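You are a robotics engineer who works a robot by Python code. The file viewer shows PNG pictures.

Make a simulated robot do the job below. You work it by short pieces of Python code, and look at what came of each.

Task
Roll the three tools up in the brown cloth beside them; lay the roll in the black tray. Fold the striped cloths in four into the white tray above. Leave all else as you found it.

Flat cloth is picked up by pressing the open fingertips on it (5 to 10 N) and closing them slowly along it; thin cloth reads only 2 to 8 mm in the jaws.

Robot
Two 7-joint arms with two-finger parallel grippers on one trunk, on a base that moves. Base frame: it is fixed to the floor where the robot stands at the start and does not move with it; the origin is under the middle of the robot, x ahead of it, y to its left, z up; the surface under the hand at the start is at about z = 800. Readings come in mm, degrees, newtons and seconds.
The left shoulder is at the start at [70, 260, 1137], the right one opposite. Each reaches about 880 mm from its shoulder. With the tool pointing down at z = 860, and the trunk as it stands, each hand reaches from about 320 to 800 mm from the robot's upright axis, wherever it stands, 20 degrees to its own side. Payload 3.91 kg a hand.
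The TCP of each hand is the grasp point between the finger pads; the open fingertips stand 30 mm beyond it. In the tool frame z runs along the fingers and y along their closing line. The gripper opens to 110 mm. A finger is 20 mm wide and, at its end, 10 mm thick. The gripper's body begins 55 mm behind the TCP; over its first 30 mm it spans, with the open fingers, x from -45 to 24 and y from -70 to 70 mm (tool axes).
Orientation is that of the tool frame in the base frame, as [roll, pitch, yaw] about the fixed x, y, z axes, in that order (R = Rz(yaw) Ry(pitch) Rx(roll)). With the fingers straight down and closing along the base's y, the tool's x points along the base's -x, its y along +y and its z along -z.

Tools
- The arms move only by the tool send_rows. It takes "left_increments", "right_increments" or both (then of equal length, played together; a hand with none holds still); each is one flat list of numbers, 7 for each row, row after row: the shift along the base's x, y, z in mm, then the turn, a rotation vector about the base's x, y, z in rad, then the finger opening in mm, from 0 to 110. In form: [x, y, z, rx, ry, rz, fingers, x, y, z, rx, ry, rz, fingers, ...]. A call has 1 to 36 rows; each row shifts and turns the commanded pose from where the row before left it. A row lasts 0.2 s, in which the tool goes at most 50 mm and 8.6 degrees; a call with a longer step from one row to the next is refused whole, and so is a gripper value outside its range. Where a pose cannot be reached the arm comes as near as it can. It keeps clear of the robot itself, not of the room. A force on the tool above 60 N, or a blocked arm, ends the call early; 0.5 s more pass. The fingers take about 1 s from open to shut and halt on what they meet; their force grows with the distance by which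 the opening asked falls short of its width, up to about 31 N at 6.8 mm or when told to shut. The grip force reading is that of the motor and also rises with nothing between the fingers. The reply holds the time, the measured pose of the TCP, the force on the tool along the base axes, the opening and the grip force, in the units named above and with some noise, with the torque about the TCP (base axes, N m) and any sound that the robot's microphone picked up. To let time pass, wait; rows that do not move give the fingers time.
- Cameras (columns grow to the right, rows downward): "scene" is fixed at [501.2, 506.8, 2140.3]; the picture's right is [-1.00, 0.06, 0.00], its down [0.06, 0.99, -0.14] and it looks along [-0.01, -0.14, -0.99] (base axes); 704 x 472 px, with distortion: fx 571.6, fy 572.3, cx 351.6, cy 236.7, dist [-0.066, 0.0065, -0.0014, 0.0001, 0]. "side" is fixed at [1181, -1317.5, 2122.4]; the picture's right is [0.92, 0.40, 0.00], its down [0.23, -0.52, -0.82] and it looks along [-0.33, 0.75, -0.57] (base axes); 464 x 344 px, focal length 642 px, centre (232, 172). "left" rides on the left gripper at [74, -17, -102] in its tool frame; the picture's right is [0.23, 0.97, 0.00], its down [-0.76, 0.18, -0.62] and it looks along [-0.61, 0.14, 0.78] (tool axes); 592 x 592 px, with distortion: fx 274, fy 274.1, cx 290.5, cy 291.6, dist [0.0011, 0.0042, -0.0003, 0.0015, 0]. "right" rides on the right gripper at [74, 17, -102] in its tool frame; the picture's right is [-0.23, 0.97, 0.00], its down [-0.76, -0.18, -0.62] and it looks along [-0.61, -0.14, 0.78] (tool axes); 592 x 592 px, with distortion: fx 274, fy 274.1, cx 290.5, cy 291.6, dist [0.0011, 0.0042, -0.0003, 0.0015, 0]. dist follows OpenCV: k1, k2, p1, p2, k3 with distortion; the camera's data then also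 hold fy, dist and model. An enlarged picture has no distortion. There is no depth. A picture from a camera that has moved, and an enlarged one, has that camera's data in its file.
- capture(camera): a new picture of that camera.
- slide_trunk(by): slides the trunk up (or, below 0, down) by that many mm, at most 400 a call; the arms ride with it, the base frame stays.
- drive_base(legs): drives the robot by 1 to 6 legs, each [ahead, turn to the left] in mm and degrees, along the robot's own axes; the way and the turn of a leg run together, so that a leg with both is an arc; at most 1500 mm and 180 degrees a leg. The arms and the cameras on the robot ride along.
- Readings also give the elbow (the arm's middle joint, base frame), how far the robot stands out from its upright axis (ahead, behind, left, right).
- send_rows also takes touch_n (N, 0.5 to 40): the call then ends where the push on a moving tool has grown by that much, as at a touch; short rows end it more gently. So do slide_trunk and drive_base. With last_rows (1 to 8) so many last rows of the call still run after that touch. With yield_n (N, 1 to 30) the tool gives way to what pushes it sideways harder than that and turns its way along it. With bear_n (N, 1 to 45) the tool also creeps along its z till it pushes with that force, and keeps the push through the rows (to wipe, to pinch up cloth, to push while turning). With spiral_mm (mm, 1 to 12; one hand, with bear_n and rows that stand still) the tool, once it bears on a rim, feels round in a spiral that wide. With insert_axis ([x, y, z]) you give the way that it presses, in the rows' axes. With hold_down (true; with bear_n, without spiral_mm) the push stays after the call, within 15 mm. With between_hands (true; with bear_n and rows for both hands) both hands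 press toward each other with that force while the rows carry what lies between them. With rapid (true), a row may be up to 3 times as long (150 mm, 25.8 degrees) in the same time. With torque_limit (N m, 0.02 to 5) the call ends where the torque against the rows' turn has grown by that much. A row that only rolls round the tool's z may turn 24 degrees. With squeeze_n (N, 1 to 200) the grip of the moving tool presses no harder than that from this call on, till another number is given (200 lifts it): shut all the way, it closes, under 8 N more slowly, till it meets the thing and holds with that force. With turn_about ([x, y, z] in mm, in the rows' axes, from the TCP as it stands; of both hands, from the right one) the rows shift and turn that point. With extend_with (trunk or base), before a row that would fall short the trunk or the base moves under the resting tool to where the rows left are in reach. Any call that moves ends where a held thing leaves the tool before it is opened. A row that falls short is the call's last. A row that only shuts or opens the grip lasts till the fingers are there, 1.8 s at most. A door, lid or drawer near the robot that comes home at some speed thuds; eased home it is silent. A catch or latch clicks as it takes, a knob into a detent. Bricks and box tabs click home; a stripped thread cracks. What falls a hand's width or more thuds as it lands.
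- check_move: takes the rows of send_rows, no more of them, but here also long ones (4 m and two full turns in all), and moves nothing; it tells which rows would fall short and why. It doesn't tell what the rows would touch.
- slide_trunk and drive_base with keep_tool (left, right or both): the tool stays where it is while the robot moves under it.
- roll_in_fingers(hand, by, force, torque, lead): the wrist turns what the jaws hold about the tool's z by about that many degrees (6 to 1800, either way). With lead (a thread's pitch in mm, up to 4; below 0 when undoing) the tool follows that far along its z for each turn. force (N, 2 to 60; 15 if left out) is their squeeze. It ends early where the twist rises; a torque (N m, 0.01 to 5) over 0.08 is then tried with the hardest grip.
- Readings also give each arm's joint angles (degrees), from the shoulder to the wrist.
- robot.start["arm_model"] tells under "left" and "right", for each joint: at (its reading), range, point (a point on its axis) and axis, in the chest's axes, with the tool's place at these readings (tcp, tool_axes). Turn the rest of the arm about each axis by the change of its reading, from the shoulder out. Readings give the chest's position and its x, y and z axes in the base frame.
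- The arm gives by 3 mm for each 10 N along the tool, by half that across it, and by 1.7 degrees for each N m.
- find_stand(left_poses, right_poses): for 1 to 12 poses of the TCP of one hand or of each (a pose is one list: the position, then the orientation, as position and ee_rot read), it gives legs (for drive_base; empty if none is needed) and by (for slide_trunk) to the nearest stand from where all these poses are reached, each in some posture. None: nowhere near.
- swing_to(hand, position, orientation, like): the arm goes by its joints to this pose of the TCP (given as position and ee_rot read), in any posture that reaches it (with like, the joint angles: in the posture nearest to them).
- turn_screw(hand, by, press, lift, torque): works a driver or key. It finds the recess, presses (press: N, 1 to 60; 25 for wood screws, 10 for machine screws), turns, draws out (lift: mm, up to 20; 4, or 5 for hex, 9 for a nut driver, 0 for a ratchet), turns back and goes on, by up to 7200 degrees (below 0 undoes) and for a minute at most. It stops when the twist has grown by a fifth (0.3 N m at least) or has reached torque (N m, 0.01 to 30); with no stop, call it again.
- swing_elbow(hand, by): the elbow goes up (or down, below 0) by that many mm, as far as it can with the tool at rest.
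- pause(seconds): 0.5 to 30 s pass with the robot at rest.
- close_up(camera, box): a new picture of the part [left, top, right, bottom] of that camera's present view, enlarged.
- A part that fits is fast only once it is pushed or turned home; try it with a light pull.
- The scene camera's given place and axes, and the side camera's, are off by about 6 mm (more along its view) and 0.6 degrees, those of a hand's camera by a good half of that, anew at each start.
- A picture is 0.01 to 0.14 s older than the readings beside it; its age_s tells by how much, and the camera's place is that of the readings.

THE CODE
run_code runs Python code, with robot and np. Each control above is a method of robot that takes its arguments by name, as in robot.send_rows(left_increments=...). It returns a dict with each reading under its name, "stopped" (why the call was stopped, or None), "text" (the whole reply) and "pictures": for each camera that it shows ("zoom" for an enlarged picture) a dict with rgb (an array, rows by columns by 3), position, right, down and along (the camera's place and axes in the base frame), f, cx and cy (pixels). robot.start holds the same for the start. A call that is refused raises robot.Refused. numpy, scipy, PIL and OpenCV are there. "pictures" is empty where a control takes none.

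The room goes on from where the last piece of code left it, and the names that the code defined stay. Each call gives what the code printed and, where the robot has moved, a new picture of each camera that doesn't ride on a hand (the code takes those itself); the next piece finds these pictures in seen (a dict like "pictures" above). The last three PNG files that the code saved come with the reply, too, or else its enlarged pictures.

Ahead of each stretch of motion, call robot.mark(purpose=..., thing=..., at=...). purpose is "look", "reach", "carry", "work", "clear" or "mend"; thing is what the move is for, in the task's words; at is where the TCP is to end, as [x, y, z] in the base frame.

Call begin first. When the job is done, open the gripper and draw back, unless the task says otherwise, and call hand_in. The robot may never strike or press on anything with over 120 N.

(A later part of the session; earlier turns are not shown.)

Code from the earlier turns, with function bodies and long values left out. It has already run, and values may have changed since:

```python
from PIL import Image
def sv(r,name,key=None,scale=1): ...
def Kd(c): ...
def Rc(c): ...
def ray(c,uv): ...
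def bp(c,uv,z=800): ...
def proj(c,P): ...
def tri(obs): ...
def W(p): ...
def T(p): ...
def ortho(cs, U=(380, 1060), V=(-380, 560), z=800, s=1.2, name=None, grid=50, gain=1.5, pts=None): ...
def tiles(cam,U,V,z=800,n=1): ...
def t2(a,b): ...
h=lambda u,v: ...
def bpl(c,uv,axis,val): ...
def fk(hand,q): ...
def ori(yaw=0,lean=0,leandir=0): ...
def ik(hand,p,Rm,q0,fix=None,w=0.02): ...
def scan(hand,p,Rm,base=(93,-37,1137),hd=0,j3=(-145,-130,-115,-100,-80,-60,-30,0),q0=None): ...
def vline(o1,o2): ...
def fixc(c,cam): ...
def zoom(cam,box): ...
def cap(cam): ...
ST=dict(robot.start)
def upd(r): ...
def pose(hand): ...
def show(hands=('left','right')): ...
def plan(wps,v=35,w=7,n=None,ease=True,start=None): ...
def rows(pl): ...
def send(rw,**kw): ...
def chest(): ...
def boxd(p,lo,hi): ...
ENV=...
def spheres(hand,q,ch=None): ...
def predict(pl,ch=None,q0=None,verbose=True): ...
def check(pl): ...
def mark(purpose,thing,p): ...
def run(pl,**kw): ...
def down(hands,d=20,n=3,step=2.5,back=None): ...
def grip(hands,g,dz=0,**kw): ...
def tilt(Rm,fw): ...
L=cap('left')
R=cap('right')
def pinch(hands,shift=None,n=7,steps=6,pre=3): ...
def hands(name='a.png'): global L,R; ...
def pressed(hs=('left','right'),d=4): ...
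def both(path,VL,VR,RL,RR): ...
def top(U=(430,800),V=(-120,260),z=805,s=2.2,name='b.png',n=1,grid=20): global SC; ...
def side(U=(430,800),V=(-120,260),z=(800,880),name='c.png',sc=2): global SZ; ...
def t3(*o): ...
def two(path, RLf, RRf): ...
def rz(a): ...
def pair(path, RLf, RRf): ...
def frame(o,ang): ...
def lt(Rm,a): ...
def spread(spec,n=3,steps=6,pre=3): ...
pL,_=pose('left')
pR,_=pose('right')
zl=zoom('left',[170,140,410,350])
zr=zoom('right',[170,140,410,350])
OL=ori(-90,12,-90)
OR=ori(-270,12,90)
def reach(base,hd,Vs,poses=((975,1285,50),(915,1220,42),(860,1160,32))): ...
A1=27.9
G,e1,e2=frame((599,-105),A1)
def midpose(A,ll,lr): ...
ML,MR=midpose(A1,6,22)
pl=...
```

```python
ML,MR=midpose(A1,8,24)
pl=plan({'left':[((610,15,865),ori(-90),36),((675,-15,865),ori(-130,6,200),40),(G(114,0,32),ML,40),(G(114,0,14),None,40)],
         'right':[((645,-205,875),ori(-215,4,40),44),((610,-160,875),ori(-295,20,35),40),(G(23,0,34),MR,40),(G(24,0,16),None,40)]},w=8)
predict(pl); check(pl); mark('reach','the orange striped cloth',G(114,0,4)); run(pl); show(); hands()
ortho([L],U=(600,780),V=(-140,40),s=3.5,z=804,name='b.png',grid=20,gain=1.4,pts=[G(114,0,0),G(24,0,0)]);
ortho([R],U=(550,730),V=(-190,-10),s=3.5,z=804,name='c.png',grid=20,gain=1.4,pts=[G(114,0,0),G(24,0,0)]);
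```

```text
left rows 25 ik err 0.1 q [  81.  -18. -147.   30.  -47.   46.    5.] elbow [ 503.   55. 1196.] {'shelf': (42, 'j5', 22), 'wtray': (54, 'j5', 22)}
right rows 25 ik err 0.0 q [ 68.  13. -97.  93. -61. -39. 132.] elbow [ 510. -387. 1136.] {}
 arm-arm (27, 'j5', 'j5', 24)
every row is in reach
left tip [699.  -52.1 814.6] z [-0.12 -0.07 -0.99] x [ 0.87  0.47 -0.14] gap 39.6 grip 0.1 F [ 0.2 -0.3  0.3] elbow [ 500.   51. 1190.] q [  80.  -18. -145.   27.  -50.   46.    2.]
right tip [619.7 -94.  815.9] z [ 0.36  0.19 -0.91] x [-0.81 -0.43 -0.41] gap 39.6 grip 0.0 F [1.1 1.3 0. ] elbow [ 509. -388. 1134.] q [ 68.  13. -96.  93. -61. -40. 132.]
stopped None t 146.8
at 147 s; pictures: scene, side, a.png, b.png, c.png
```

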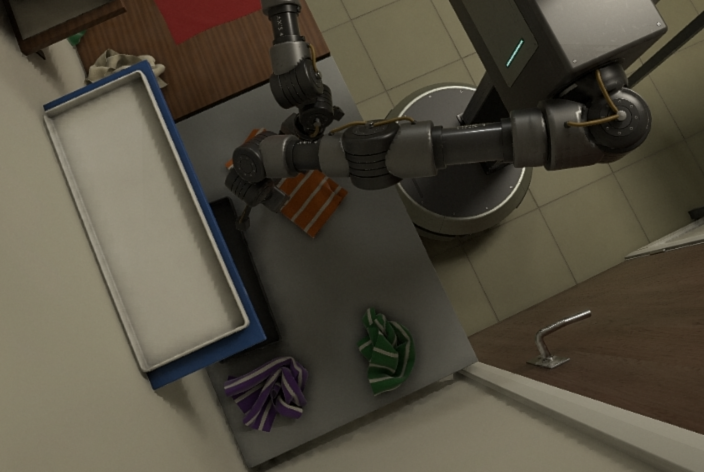

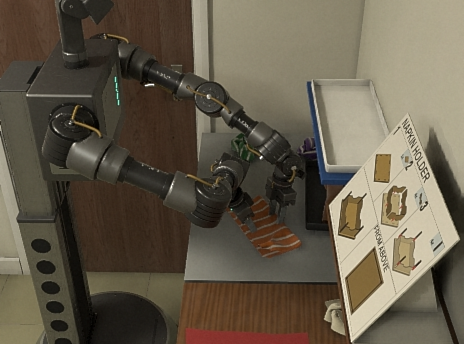

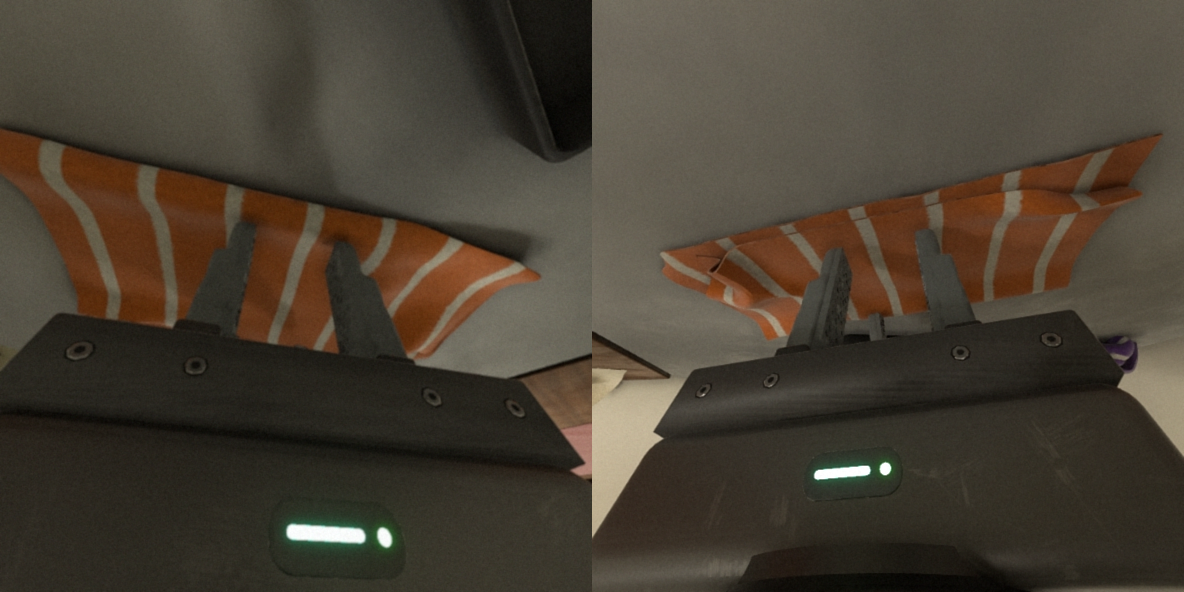

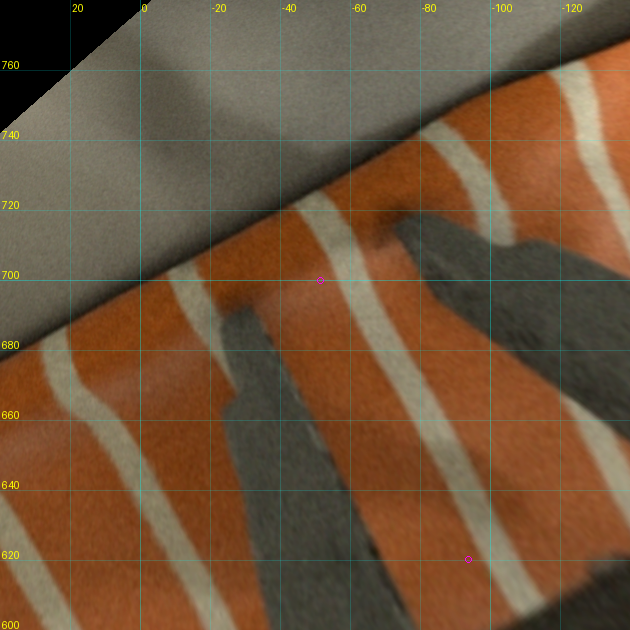

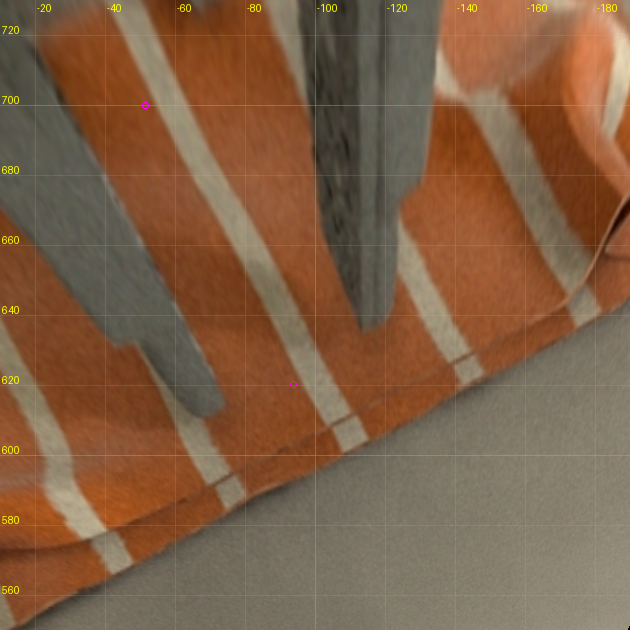

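```python
run(plan({'left':[(G(115,6,5),None,40)],'right':[(G(25,6,8),None,40)]},v=10))
mark('work','the orange striped cloth',G(115,6,3))
r=pinch(['left','right'],n=8,steps=9,pre=4); show(); hands(); side(U=(520,780),V=(-230,80),z=(800,830))
```

```text
left tip [697.1 -55.  804.8] z [-0.12 -0.07 -0.99] x [ 0.87  0.47 -0.14] gap 39.6 grip 0.0 F [-0.  -0.3  0.1] elbow [ 491.   41. 1173.] q [  77.  -20. -148.   22.  -50.   49.    1.]
right tip [625.7 -96.4 806.7] z [ 0.36  0.19 -0.91] x [-0.81 -0.43 -0.41] gap 39.6 grip 0.1 F [-0.7 -1.2  9.1] elbow [ 506. -390. 1129.] q [ 67.  13. -96.  91. -58. -39. 129.]
stopped None t 148.9
at 149 s; pictures: scene, side, a.png, c.png
```

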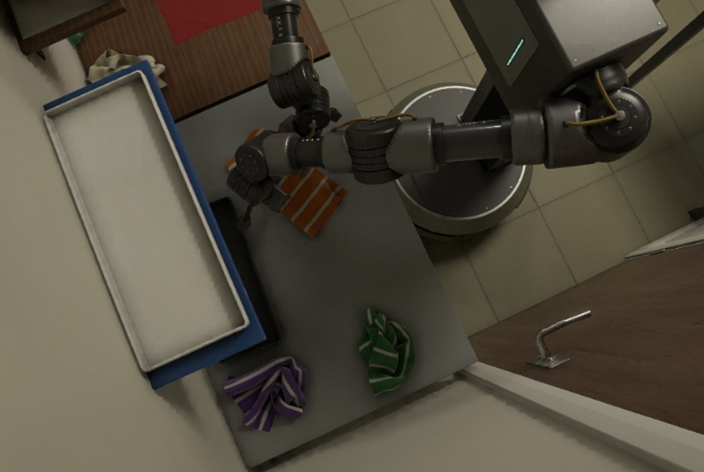

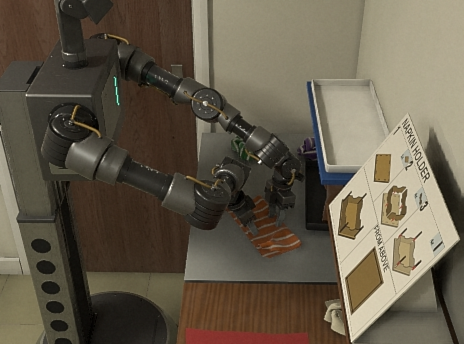

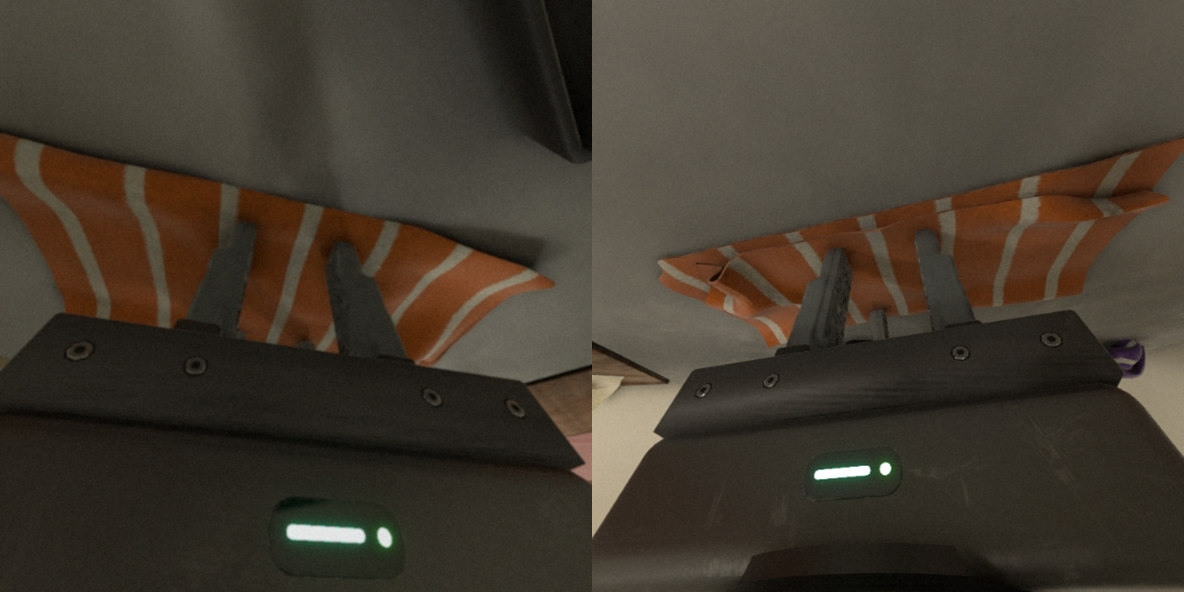

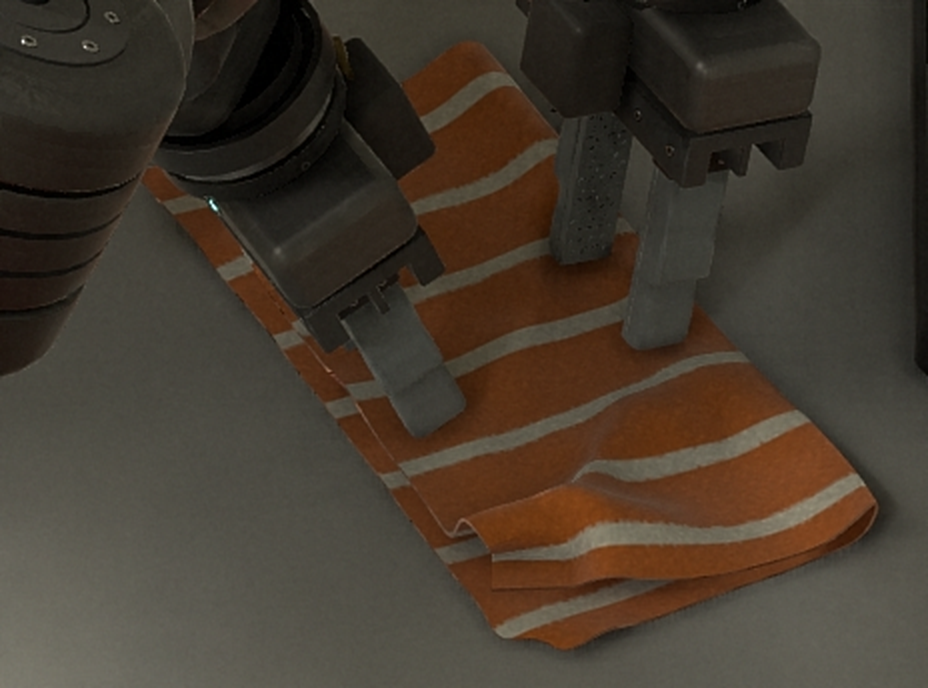

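```python
print(r['text'])
```

```text
clock: 148.9
left_position: [671.0, 208.7, 834.5]
left_ee_rot: [179.8, 8.0, 49.8]
left_wrist_force: [0.1, -0.3, 0.1]
left_mean force: [0.26, -0.25, 0.08]
left_wrist_torque: [0.03, 0.01, 0.02]
left_finger_gap: 39.6
left_grip_force: 0.0
left_joint angles: [76.9, -20.0, -147.9, 21.6, -49.8, 48.6, 1.3]
left_elbow: [441.0, 219.0, 1173.0]
left hand out of reach, approached as far as the arm can: row 3 (row 3: joint 3 at its end (1 is at the shoulder); short by 0.0 mm and 0.0 degrees)
right_position: [609.2, 131.4, 834.1]
right_ee_rot: [-179.9, 24.2, -130.4]
right_wrist_force: [-0.2, -1.4, 9.1]
right_mean force: [0.11, 0.5, 3.46]
right_wrist_torque: [-0.15, 0.07, -0.01]
right_finger_gap: 39.6
right_grip_force: 0.1
right_joint angles: [67.2, 13.1, -96.4, 90.6, -58.3, -39.4, 128.7]
right_elbow: [614.0, -176.0, 1129.0]
left joints allow a turn about the tool's z of: [0.0, 0.0]
right joints allow a turn about the tool's z of: [180.0, -330.0]
trunk travel left (down, up): [-787.0, 153.0]
robot x, y, heading: [112.0, -41.1, 22.1]
stands out: [710.0, 280.0, 330.0, 380.0]
chest position: [109.7, -41.7, 1278.1]
chest axes: [[0.925, 0.38, 0.001], [-0.38, 0.925, 0.0003], [-0.0008, -0.0006, 1.0]]
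at 149 s; pictures: none, as the robot has not moved
```

```python
c,Rh=chest()
hold={'left':(np.array([G(115,6,16)]*9),np.array([ML]*9),[40]*9),'right':(np.array([G(25,6,18)]*9),np.array([MR]*9),[40]*9)}
q={h_:ST[h_+'_joint angles'] for h_ in hold}
for d in (20,40,60): q=predict({k:(v[0][:2],v[1][:2],v[2][:2]) for k,v in hold.items()},ch=(c+[d,0,0],Rh),q0=q,verbose=False)
predict({k:(v[0][:2],v[1][:2],v[2][:2]) for k,v in hold.items()},ch=(c+[80,0,0],Rh),q0=q)
mark('mend','the orange striped cloth',G(115,6,16))
send({'left_increments':[[0,0,14,0,0,0,40]],'right_increments':[[0,0,15,0,0,0,40]]}); show()
r=upd(robot.drive_base(legs=[[80,0]],keep_tool='both')); show(); print(chest()[0], r['stopped'])
```

```text
left rows 1 ik err 0.0 q [  86.   -6. -127.   63.  -53.   20.   12.] elbow [ 605.  122. 1233.] {'shelf': (10, 'j5', 1), 'wtray': (30, 'j5', 1)}
right rows 1 ik err 0.0 q [ 66.  13. -98. 107. -70. -48. 149.] elbow [ 582. -387. 1122.] {}
 arm-arm (35, 'j5', 'j5', 0)
left tip [698.8 -54.3 818.2] z [-0.12 -0.07 -0.99] x [ 0.87  0.47 -0.14] gap 39.6 grip 0.0 F [ 0.1 -0.  -0.2] elbow [ 501.   52. 1194.] q [  81.  -18. -144.   28.  -50.   46.    2.]
right tip [626.4 -96.3 818.3] z [ 0.36  0.19 -0.91] x [-0.81 -0.43 -0.41] gap 39.6 grip 0.1 F [ 0.9  1.2 -0.2] elbow [ 509. -390. 1135.] q [ 68.  13. -95.  92. -61. -39. 131.]
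stopped None t 149.6
left tip [698.  -54.8 818.2] z [-0.12 -0.07 -0.99] x [ 0.87  0.47 -0.14] gap 39.6 grip 0.0 F [-0.2 -0.1  0.1] elbow [ 606.  132. 1229.] q [  85.   -5. -123.   65.  -56.   17.   11.]
right tip [624.7 -96.1 818.1] z [ 0.36  0.19 -0.91] x [-0.81 -0.43 -0.41] gap 39.6 grip 0.1 F [ 1.1  1.4 -0.1] elbow [ 582. -384. 1120.] q [ 66.  13. -98. 106. -71. -48. 149.]
stopped None t 152.0
[ 166.30503487  -77.89072715 1277.5       ] None
at 152 s; pictures: scene, side
```

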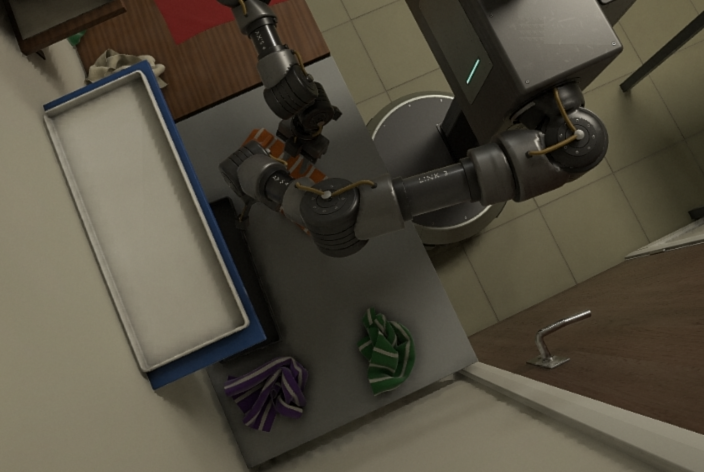

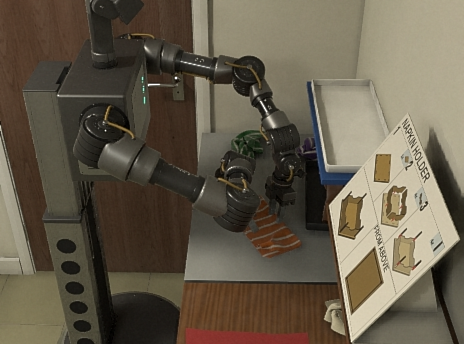

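```python
ML,MR=midpose(A1,7,24)
mark('work','the orange striped cloth',G(115,6,3))
run(plan({'left':[(G(114,6,5),ML,40)],'right':[(G(25,6,8),MR,40)]},v=10))
r=pinch(['left','right'],n=8,steps=9,pre=4); show(); hands(); side(U=(520,780),V=(-230,80),z=(800,830))
```

```text
left tip [701.9 -57.4 802.9] z [-0.1  -0.06 -0.99] x [ 0.88  0.46 -0.12] gap 2.0 grip 31.3 F [0.2 0.1 5.5] elbow [ 603.  122. 1217.] q [  83.   -6. -124.   61.  -56.   16.   10.]
right tip [625.5 -96.3 806.7] z [ 0.36  0.19 -0.91] x [-0.81 -0.42 -0.41] gap 3.6 grip 31.0 F [ 0.1  2.7 10.2] elbow [ 577. -390. 1111.] q [ 64.  13. -98. 105. -68. -49. 145.]
stopped None t 158.4
at 158 s; pictures: scene, side, a.png, c.png
```

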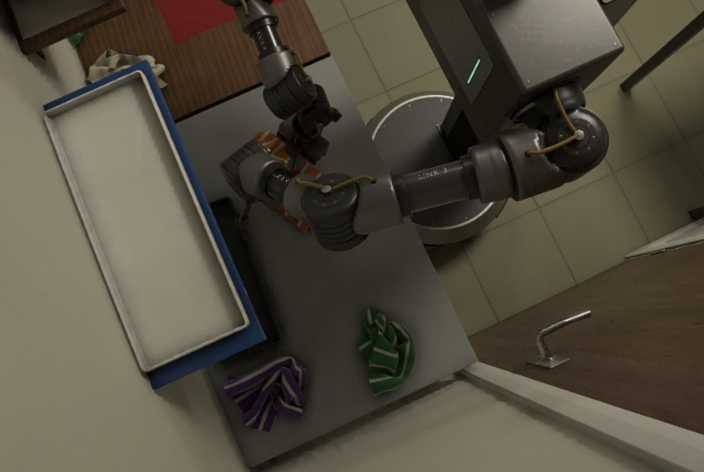

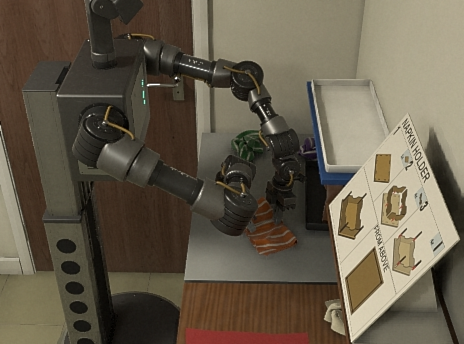

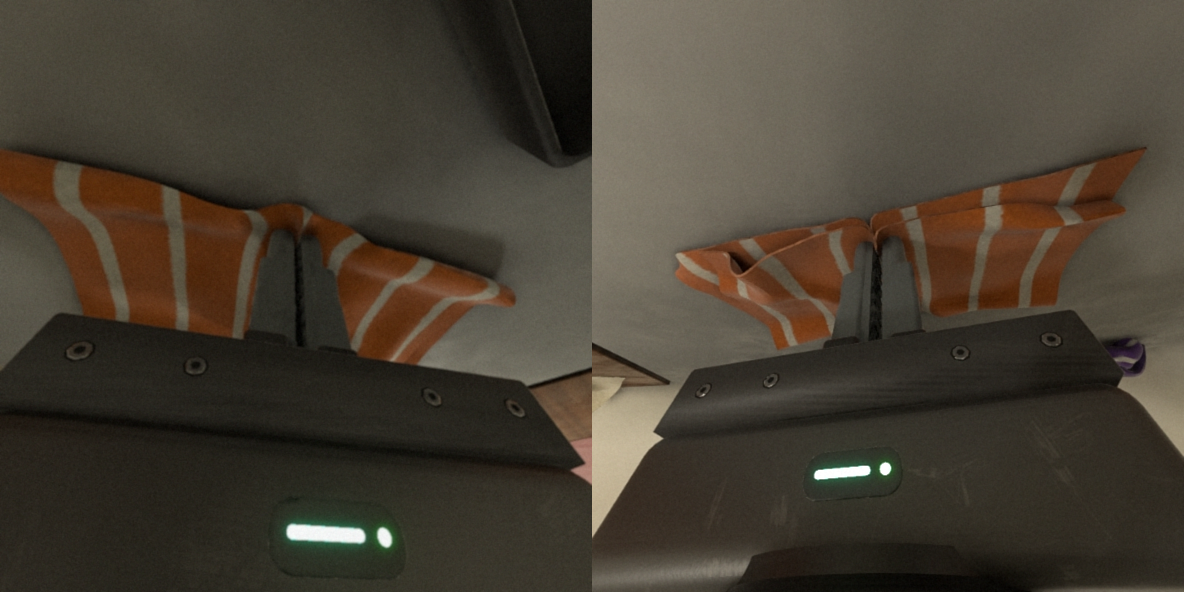

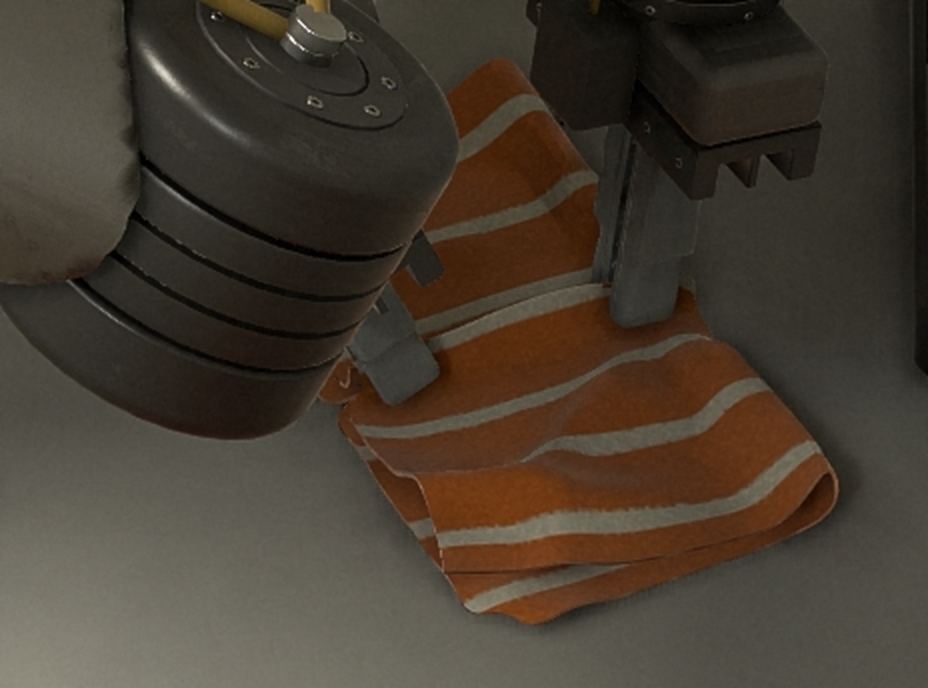

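```python
def mid(path):
    # rows: U,V,z, separation, angle A, lean left, lean right, forward tilt, gap
    o={'left':[],'right':[]}
    for u,v,z,s,A,ll,lr,a,g in path:
        e=rz(A)@np.array([s/2,0,0]); c=np.array([u,v,z],float); a_,b_=midpose(90,ll,lr)
        o['left'].append((c+e,rz(A-90)@tilt(a_,a),g)); o['right'].append((c-e,rz(A-90)@tilt(b_,a),g))
    return o
pl=plan(mid([(650,-82,830,86,33,7,24,0,0),(640,-95,890,86,50,9,22,4,0),(650,-120,960,86,72,12,19,12,0),(680,-145,1020,86,90,14,17,24,0)]),v=22,w=6,start=pressed())
predict(pl); check(pl)
```

```text
left rows 14 ik err 0.0 q [ 100.    5. -100.  110.  -69.  -20.   99.] elbow [ 606.  194. 1337.] {'shelf': (19, 'j5', 1), 'wtray': (38, 'j5', 2)}
right rows 14 ik err 0.0 q [ 89.  32. -87. 125. -75. -23.  86.] elbow [ 577. -508. 1276.] {}
 arm-arm (35, 'j5', 'j5', 0)
every row is in reach
at 158 s; pictures: scene, side
```

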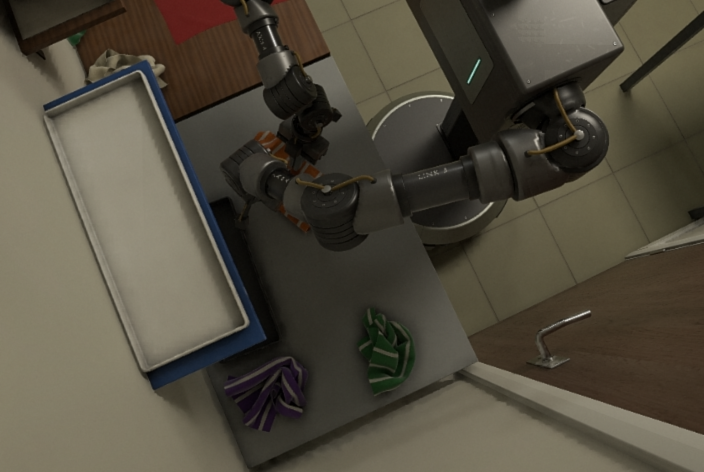

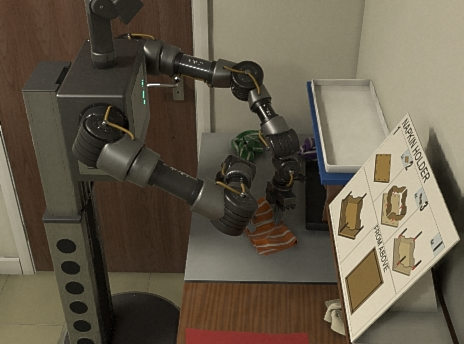

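```python
mark('carry','the orange striped cloth',(860,-137,1160)); run(pl); show(); hands(); top(U=(600,780),V=(-260,-40),z=960,s=3.6); side(U=(620,760),V=(-230,-60),z=(880,1040))
```

```text
left tip [ 681.8 -102.1 1021.9] z [ 0.39 -0.25 -0.89] x [ 0.1   0.97 -0.22] gap 2.0 grip 31.0 F [ 0.9 -1.8  0.4] elbow [ 608.  195. 1335.] q [ 99.   6. -99. 110. -70. -20.  99.]
right tip [ 680.5 -189.2 1021.2] z [ 0.39  0.29 -0.87] x [ 0.12 -0.96 -0.26] gap 3.2 grip 31.0 F [1.1 2.5 0.5] elbow [ 578. -507. 1309.] q [ 96.  32. -96. 126. -68. -22.  88.]
stopped None t 161.8
at 163 s; pictures: scene, side, a.png, b.png, c.png
```

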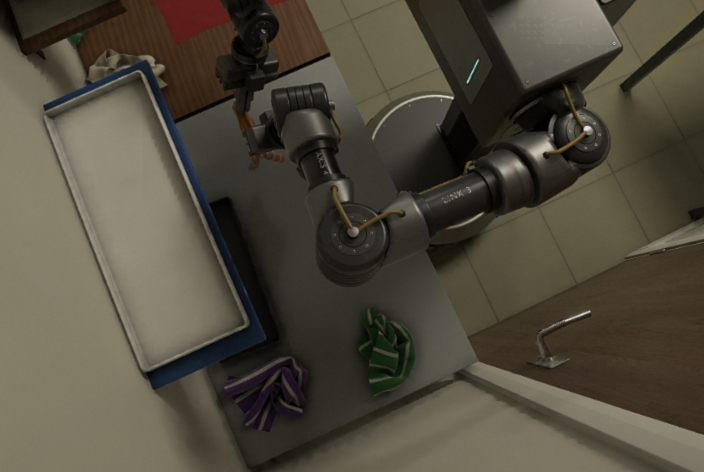

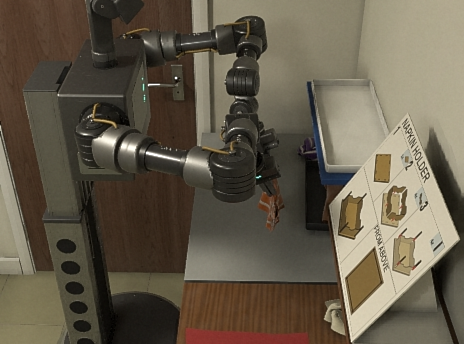

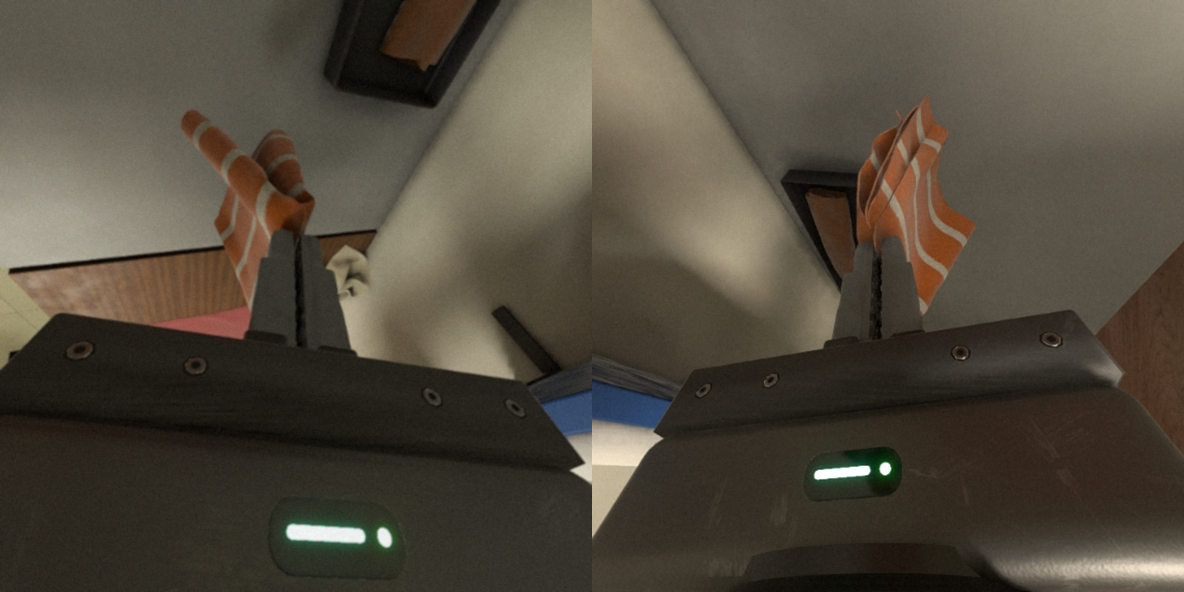

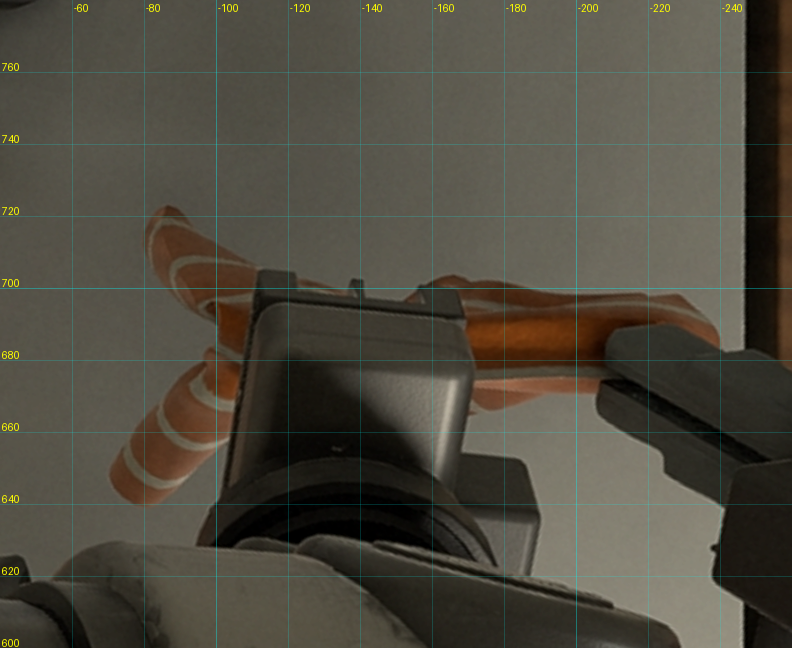

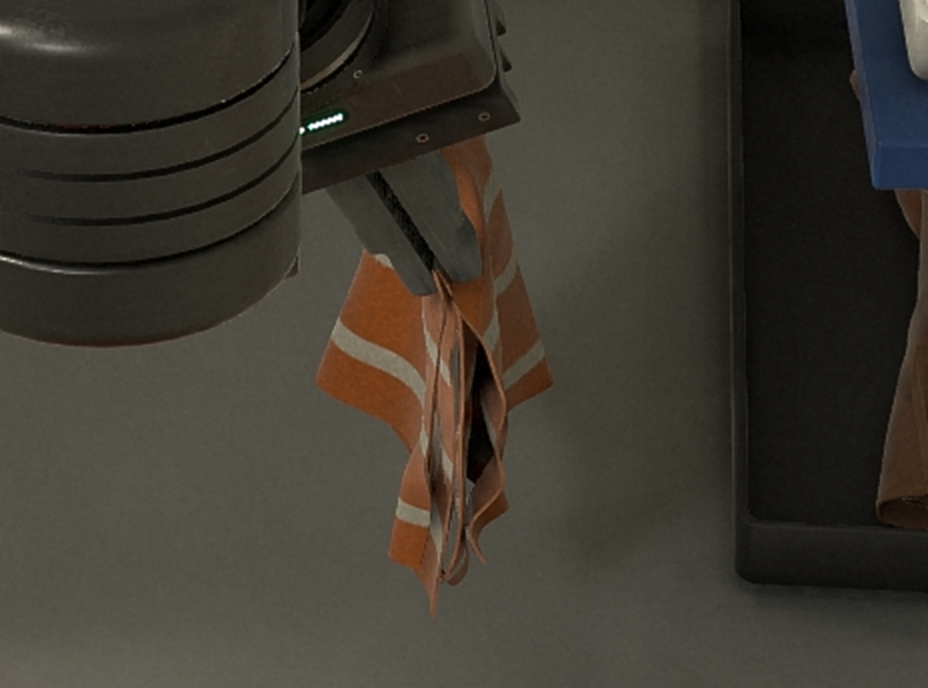

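```python
def mid2(path):
    # rows: U,V,z, separation, lean left, lean right, tilt left, tilt right, gap
    o={'left':[],'right':[]}
    for u,v,z,s,ll,lr,al,ar,g in path:
        a_,b_=midpose(90,ll,lr)
        o['left'].append(((u,v+s/2,z),tilt(a_,al),g)); o['right'].append(((u,v-s/2,z),tilt(b_,ar),g))
    return o
Vs=-172
pl=plan(mid2([(715,-160,1130,86,14,17,34,34,0),(745,Vs,1225,86,14,17,40,38,0),(805,Vs,1242,86,14,17,40,36,0),(880,Vs,1218,86,14,16,38,32,0),(935,Vs,1188,86,14,16,37,29,0),(955,Vs,1176,86,14,16,36,28,0)]),v=26,w=6)
ENV.pop('wtray'); ENV.update({'wfront':((807,-270,1156),(815,229,1182)),'wright':((807,-270,1156),(1004,-264,1182)),'wleft':((807,222,1156),(1004,229,1182))})
predict(pl); check(pl)
```

```text
left rows 19 ik err 0.0 q [ 107.  -15. -112.   28.  -55.   15.   50.] elbow [ 580.   60. 1374.] {'wfront': (34, 'body', 17), 'shelf': (45, 'body', 19), 'wallB': (41, 'body', 19)}
right rows 19 ik err 0.0 q [ 108.   12. -102.   46.  -63.   15.   37.] elbow [ 601. -382. 1389.] {'wfront': (48, 'body', 17), 'wright': (33, 'body', 19), 'wallB': (26, 'body', 19), 'shelf': (58, 'body', 19)}
 arm-arm (45, 'body', 'body', 13)
every row is in reach
at 163 s; pictures: scene, side
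```

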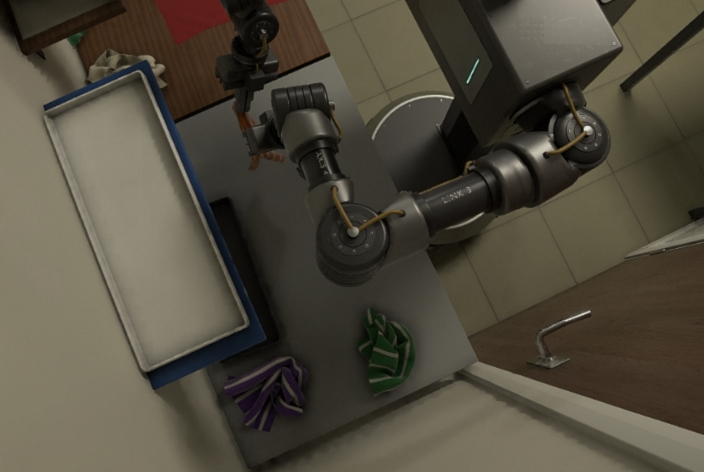

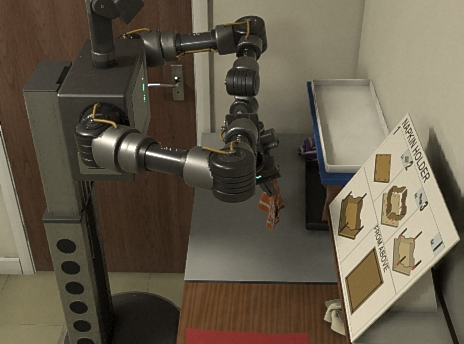

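```python
pl=plan(mid2([(705,-160,1130,86,14,17,34,34,0),(730,Vs,1240,86,14,17,42,40,0),(790,Vs,1270,86,14,17,42,38,0),(870,Vs,1230,86,14,16,39,33,0),(930,Vs,1192,86,14,16,37,29,0),(953,Vs,1177,86,14,16,36,28,0)]),v=24,w=6)
predict(pl); check(pl); mark('carry','the orange striped cloth',(958,Vs+43,1162)); run(pl); show(); hands(); top(U=(780,1020),V=(-300,-40),z=1162,s=3.4); side(U=(790,1000),V=(-270,-80),z=(1155,1220))
```

```text
left rows 22 ik err 0.0 q [ 107.  -15. -110.   30.  -56.   13.   50.] elbow [ 581.   64. 1376.] {'wfront': (35, 'body', 21), 'shelf': (46, 'body', 22), 'wallB': (43, 'body', 22)}
right rows 22 ik err 0.0 q [ 108.   13. -102.   47.  -64.   15.   38.] elbow [ 600. -385. 1390.] {'wfront': (49, 'body', 21), 'wright': (34, 'body', 22), 'wallB': (28, 'body', 22), 'shelf': (59, 'body', 22)}
 arm-arm (45, 'body', 'body', 15)
every row is in reach
left tip [ 951.5 -128.9 1176.3] z [ 0.57 -0.24 -0.78] x [ 0.15  0.97 -0.2 ] gap 2.0 grip 31.1 F [ 0.1 -1.7  0.5] elbow [ 581.   72. 1382.] q [ 109.  -13. -114.   34.  -53.   14.   54.]
right tip [ 952.1 -215.5 1175.6] z [ 0.46  0.28 -0.84] x [ 0.14 -0.96 -0.24] gap 3.2 grip 30.8 F [ 0.9  3.  -0.1] elbow [ 597. -390. 1395.] q [ 109.   13. -106.   50.  -60.   17.   41.]
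stopped None t 167.7
at 168 s; pictures: scene, side, a.png, b.png, c.png
```

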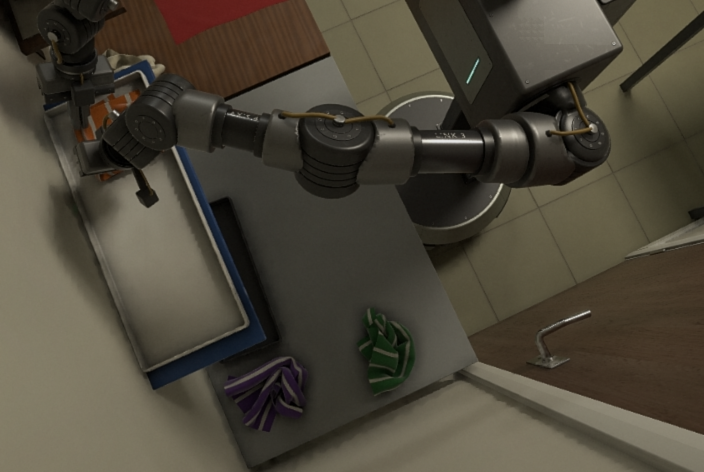

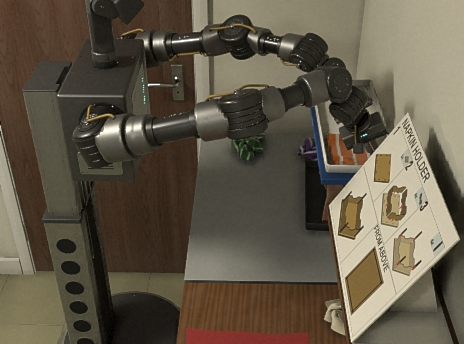

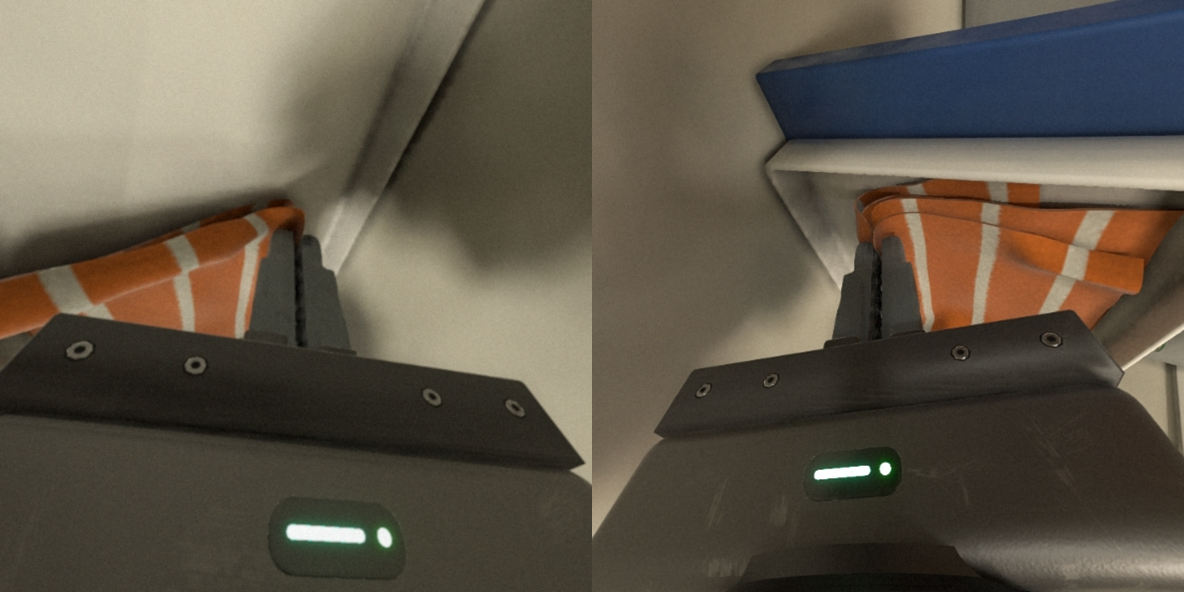

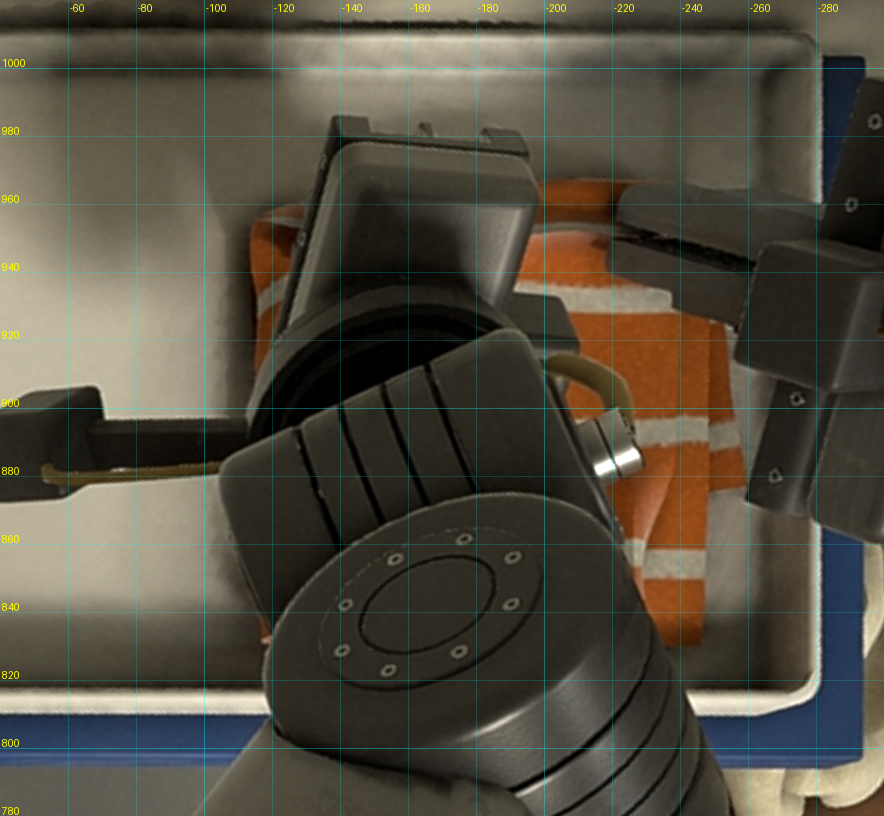

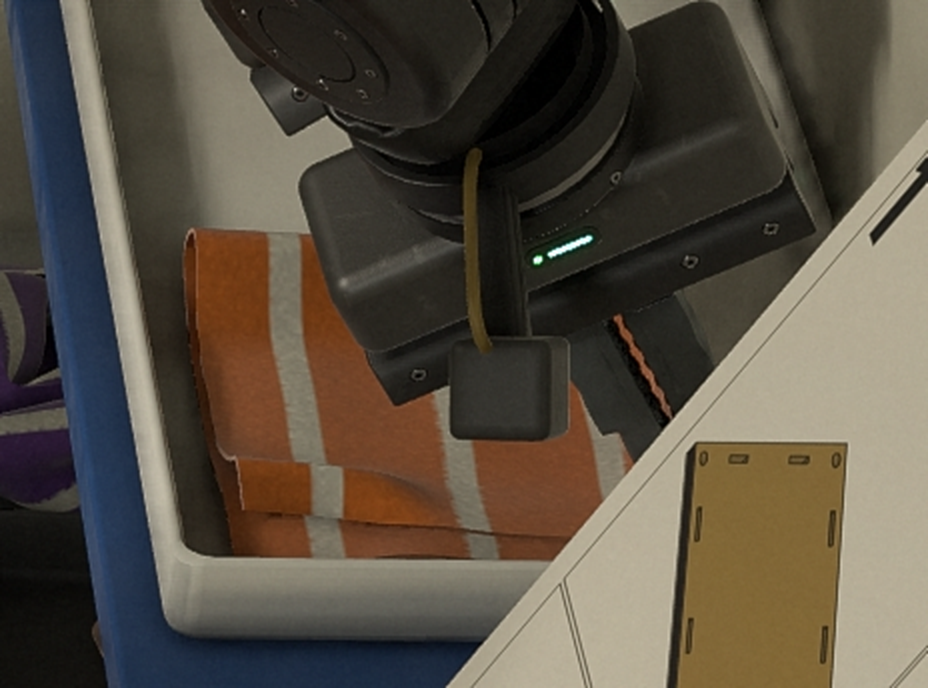

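```python
run(plan(mid2([(957,Vs,1171,86,14,16,37,30,0)]),v=8)); show()
mark('clear','the orange striped cloth',(860,Vs+60,1270))
grip(['left','right'],16)
pl=plan(mid2([(967,Vs,1176,86,14,16,41,37,16),(974,Vs,1190,86,14,16,44,42,16),(965,Vs,1215,90,14,16,46,44,20)]),v=10,w=4); predict(pl); check(pl); run(pl); show(); hands()
```

```text
left tip [ 957.1 -129.  1170.2] z [ 0.58 -0.24 -0.78] x [ 0.14  0.97 -0.2 ] gap 2.0 grip 31.0 F [ 0.9 -0.8  0.5] elbow [ 581.   67. 1375.] q [ 108.  -14. -114.   32.  -52.   14.   54.]
right tip [ 958.  -215.  1170.8] z [ 0.48  0.28 -0.83] x [ 0.13 -0.96 -0.24] gap 3.2 grip 31.1 F [0.8 2.7 0.3] elbow [ 598. -394. 1390.] q [ 109.   14. -106.   51.  -59.   15.   41.]
stopped None t 169.0
left rows 8 ik err 0.0 q [ 111.   -9. -111.   45.  -49.    2.   56.] elbow [ 582.  101. 1403.] {'shelf': (36, 'body', 2), 'wfront': (36, 'body', 1), 'wallB': (37, 'body', 4)}
right rows 8 ik err 0.0 q [ 110.   22. -102.   68.  -51.   -1.   45.] elbow [ 584. -444. 1399.] {'wallB': (27, 'body', 1), 'shelf': (43, 'body', 3), 'wfront': (46, 'body', 2), 'wright': (18, 'body', 3)}
 arm-arm (44, 'body', 'body', 2)
every row is in reach
left tip [ 964.4 -127.  1215.5] z [ 0.7  -0.24 -0.67] x [ 0.18  0.97 -0.17] gap 19.2 grip 0.1 F [ 0.1 -0.5  0.2] elbow [ 582.  102. 1402.] q [ 111.   -9. -110.   45.  -50.    2.   55.]
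right tip [ 964.9 -217.6 1215.2] z [ 0.67  0.27 -0.7 ] x [ 0.19 -0.96 -0.2 ] gap 19.2 grip 0.0 F [ 1.6  1.9 -0.1] elbow [ 584. -442. 1398.] q [ 110.   22. -102.   67.  -52.   -2.   44.]
stopped None t 176.2
at 176 s; pictures: scene, side, a.png
```

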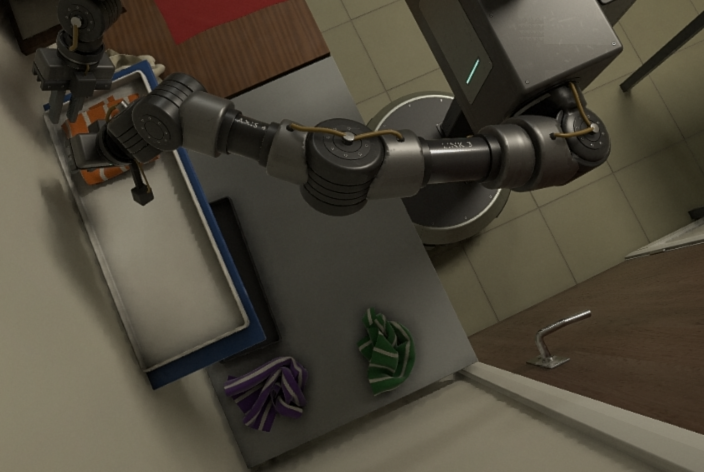

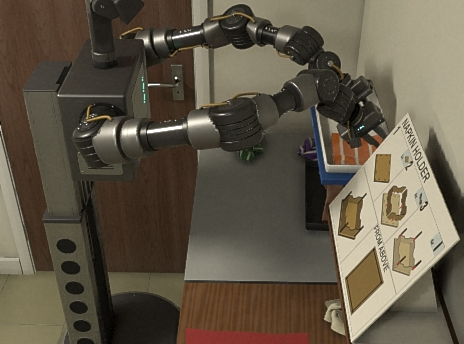

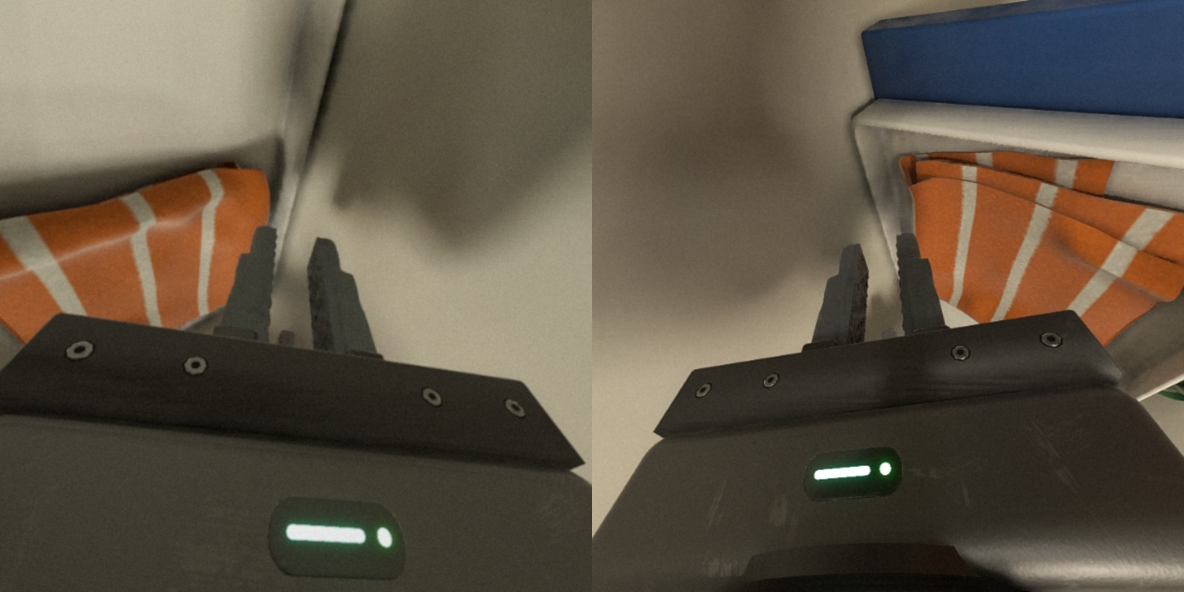

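```python
top(U=(520,710),V=(270,500),z=815,s=4.4,name='a.png')
side(U=(540,690),V=(280,480),z=(800,850),name='b.png')
top(U=(780,1010),V=(270,480),z=815,s=4,name='c.png')
```

```text
at 176 s; pictures: a.png, b.png, c.png
```

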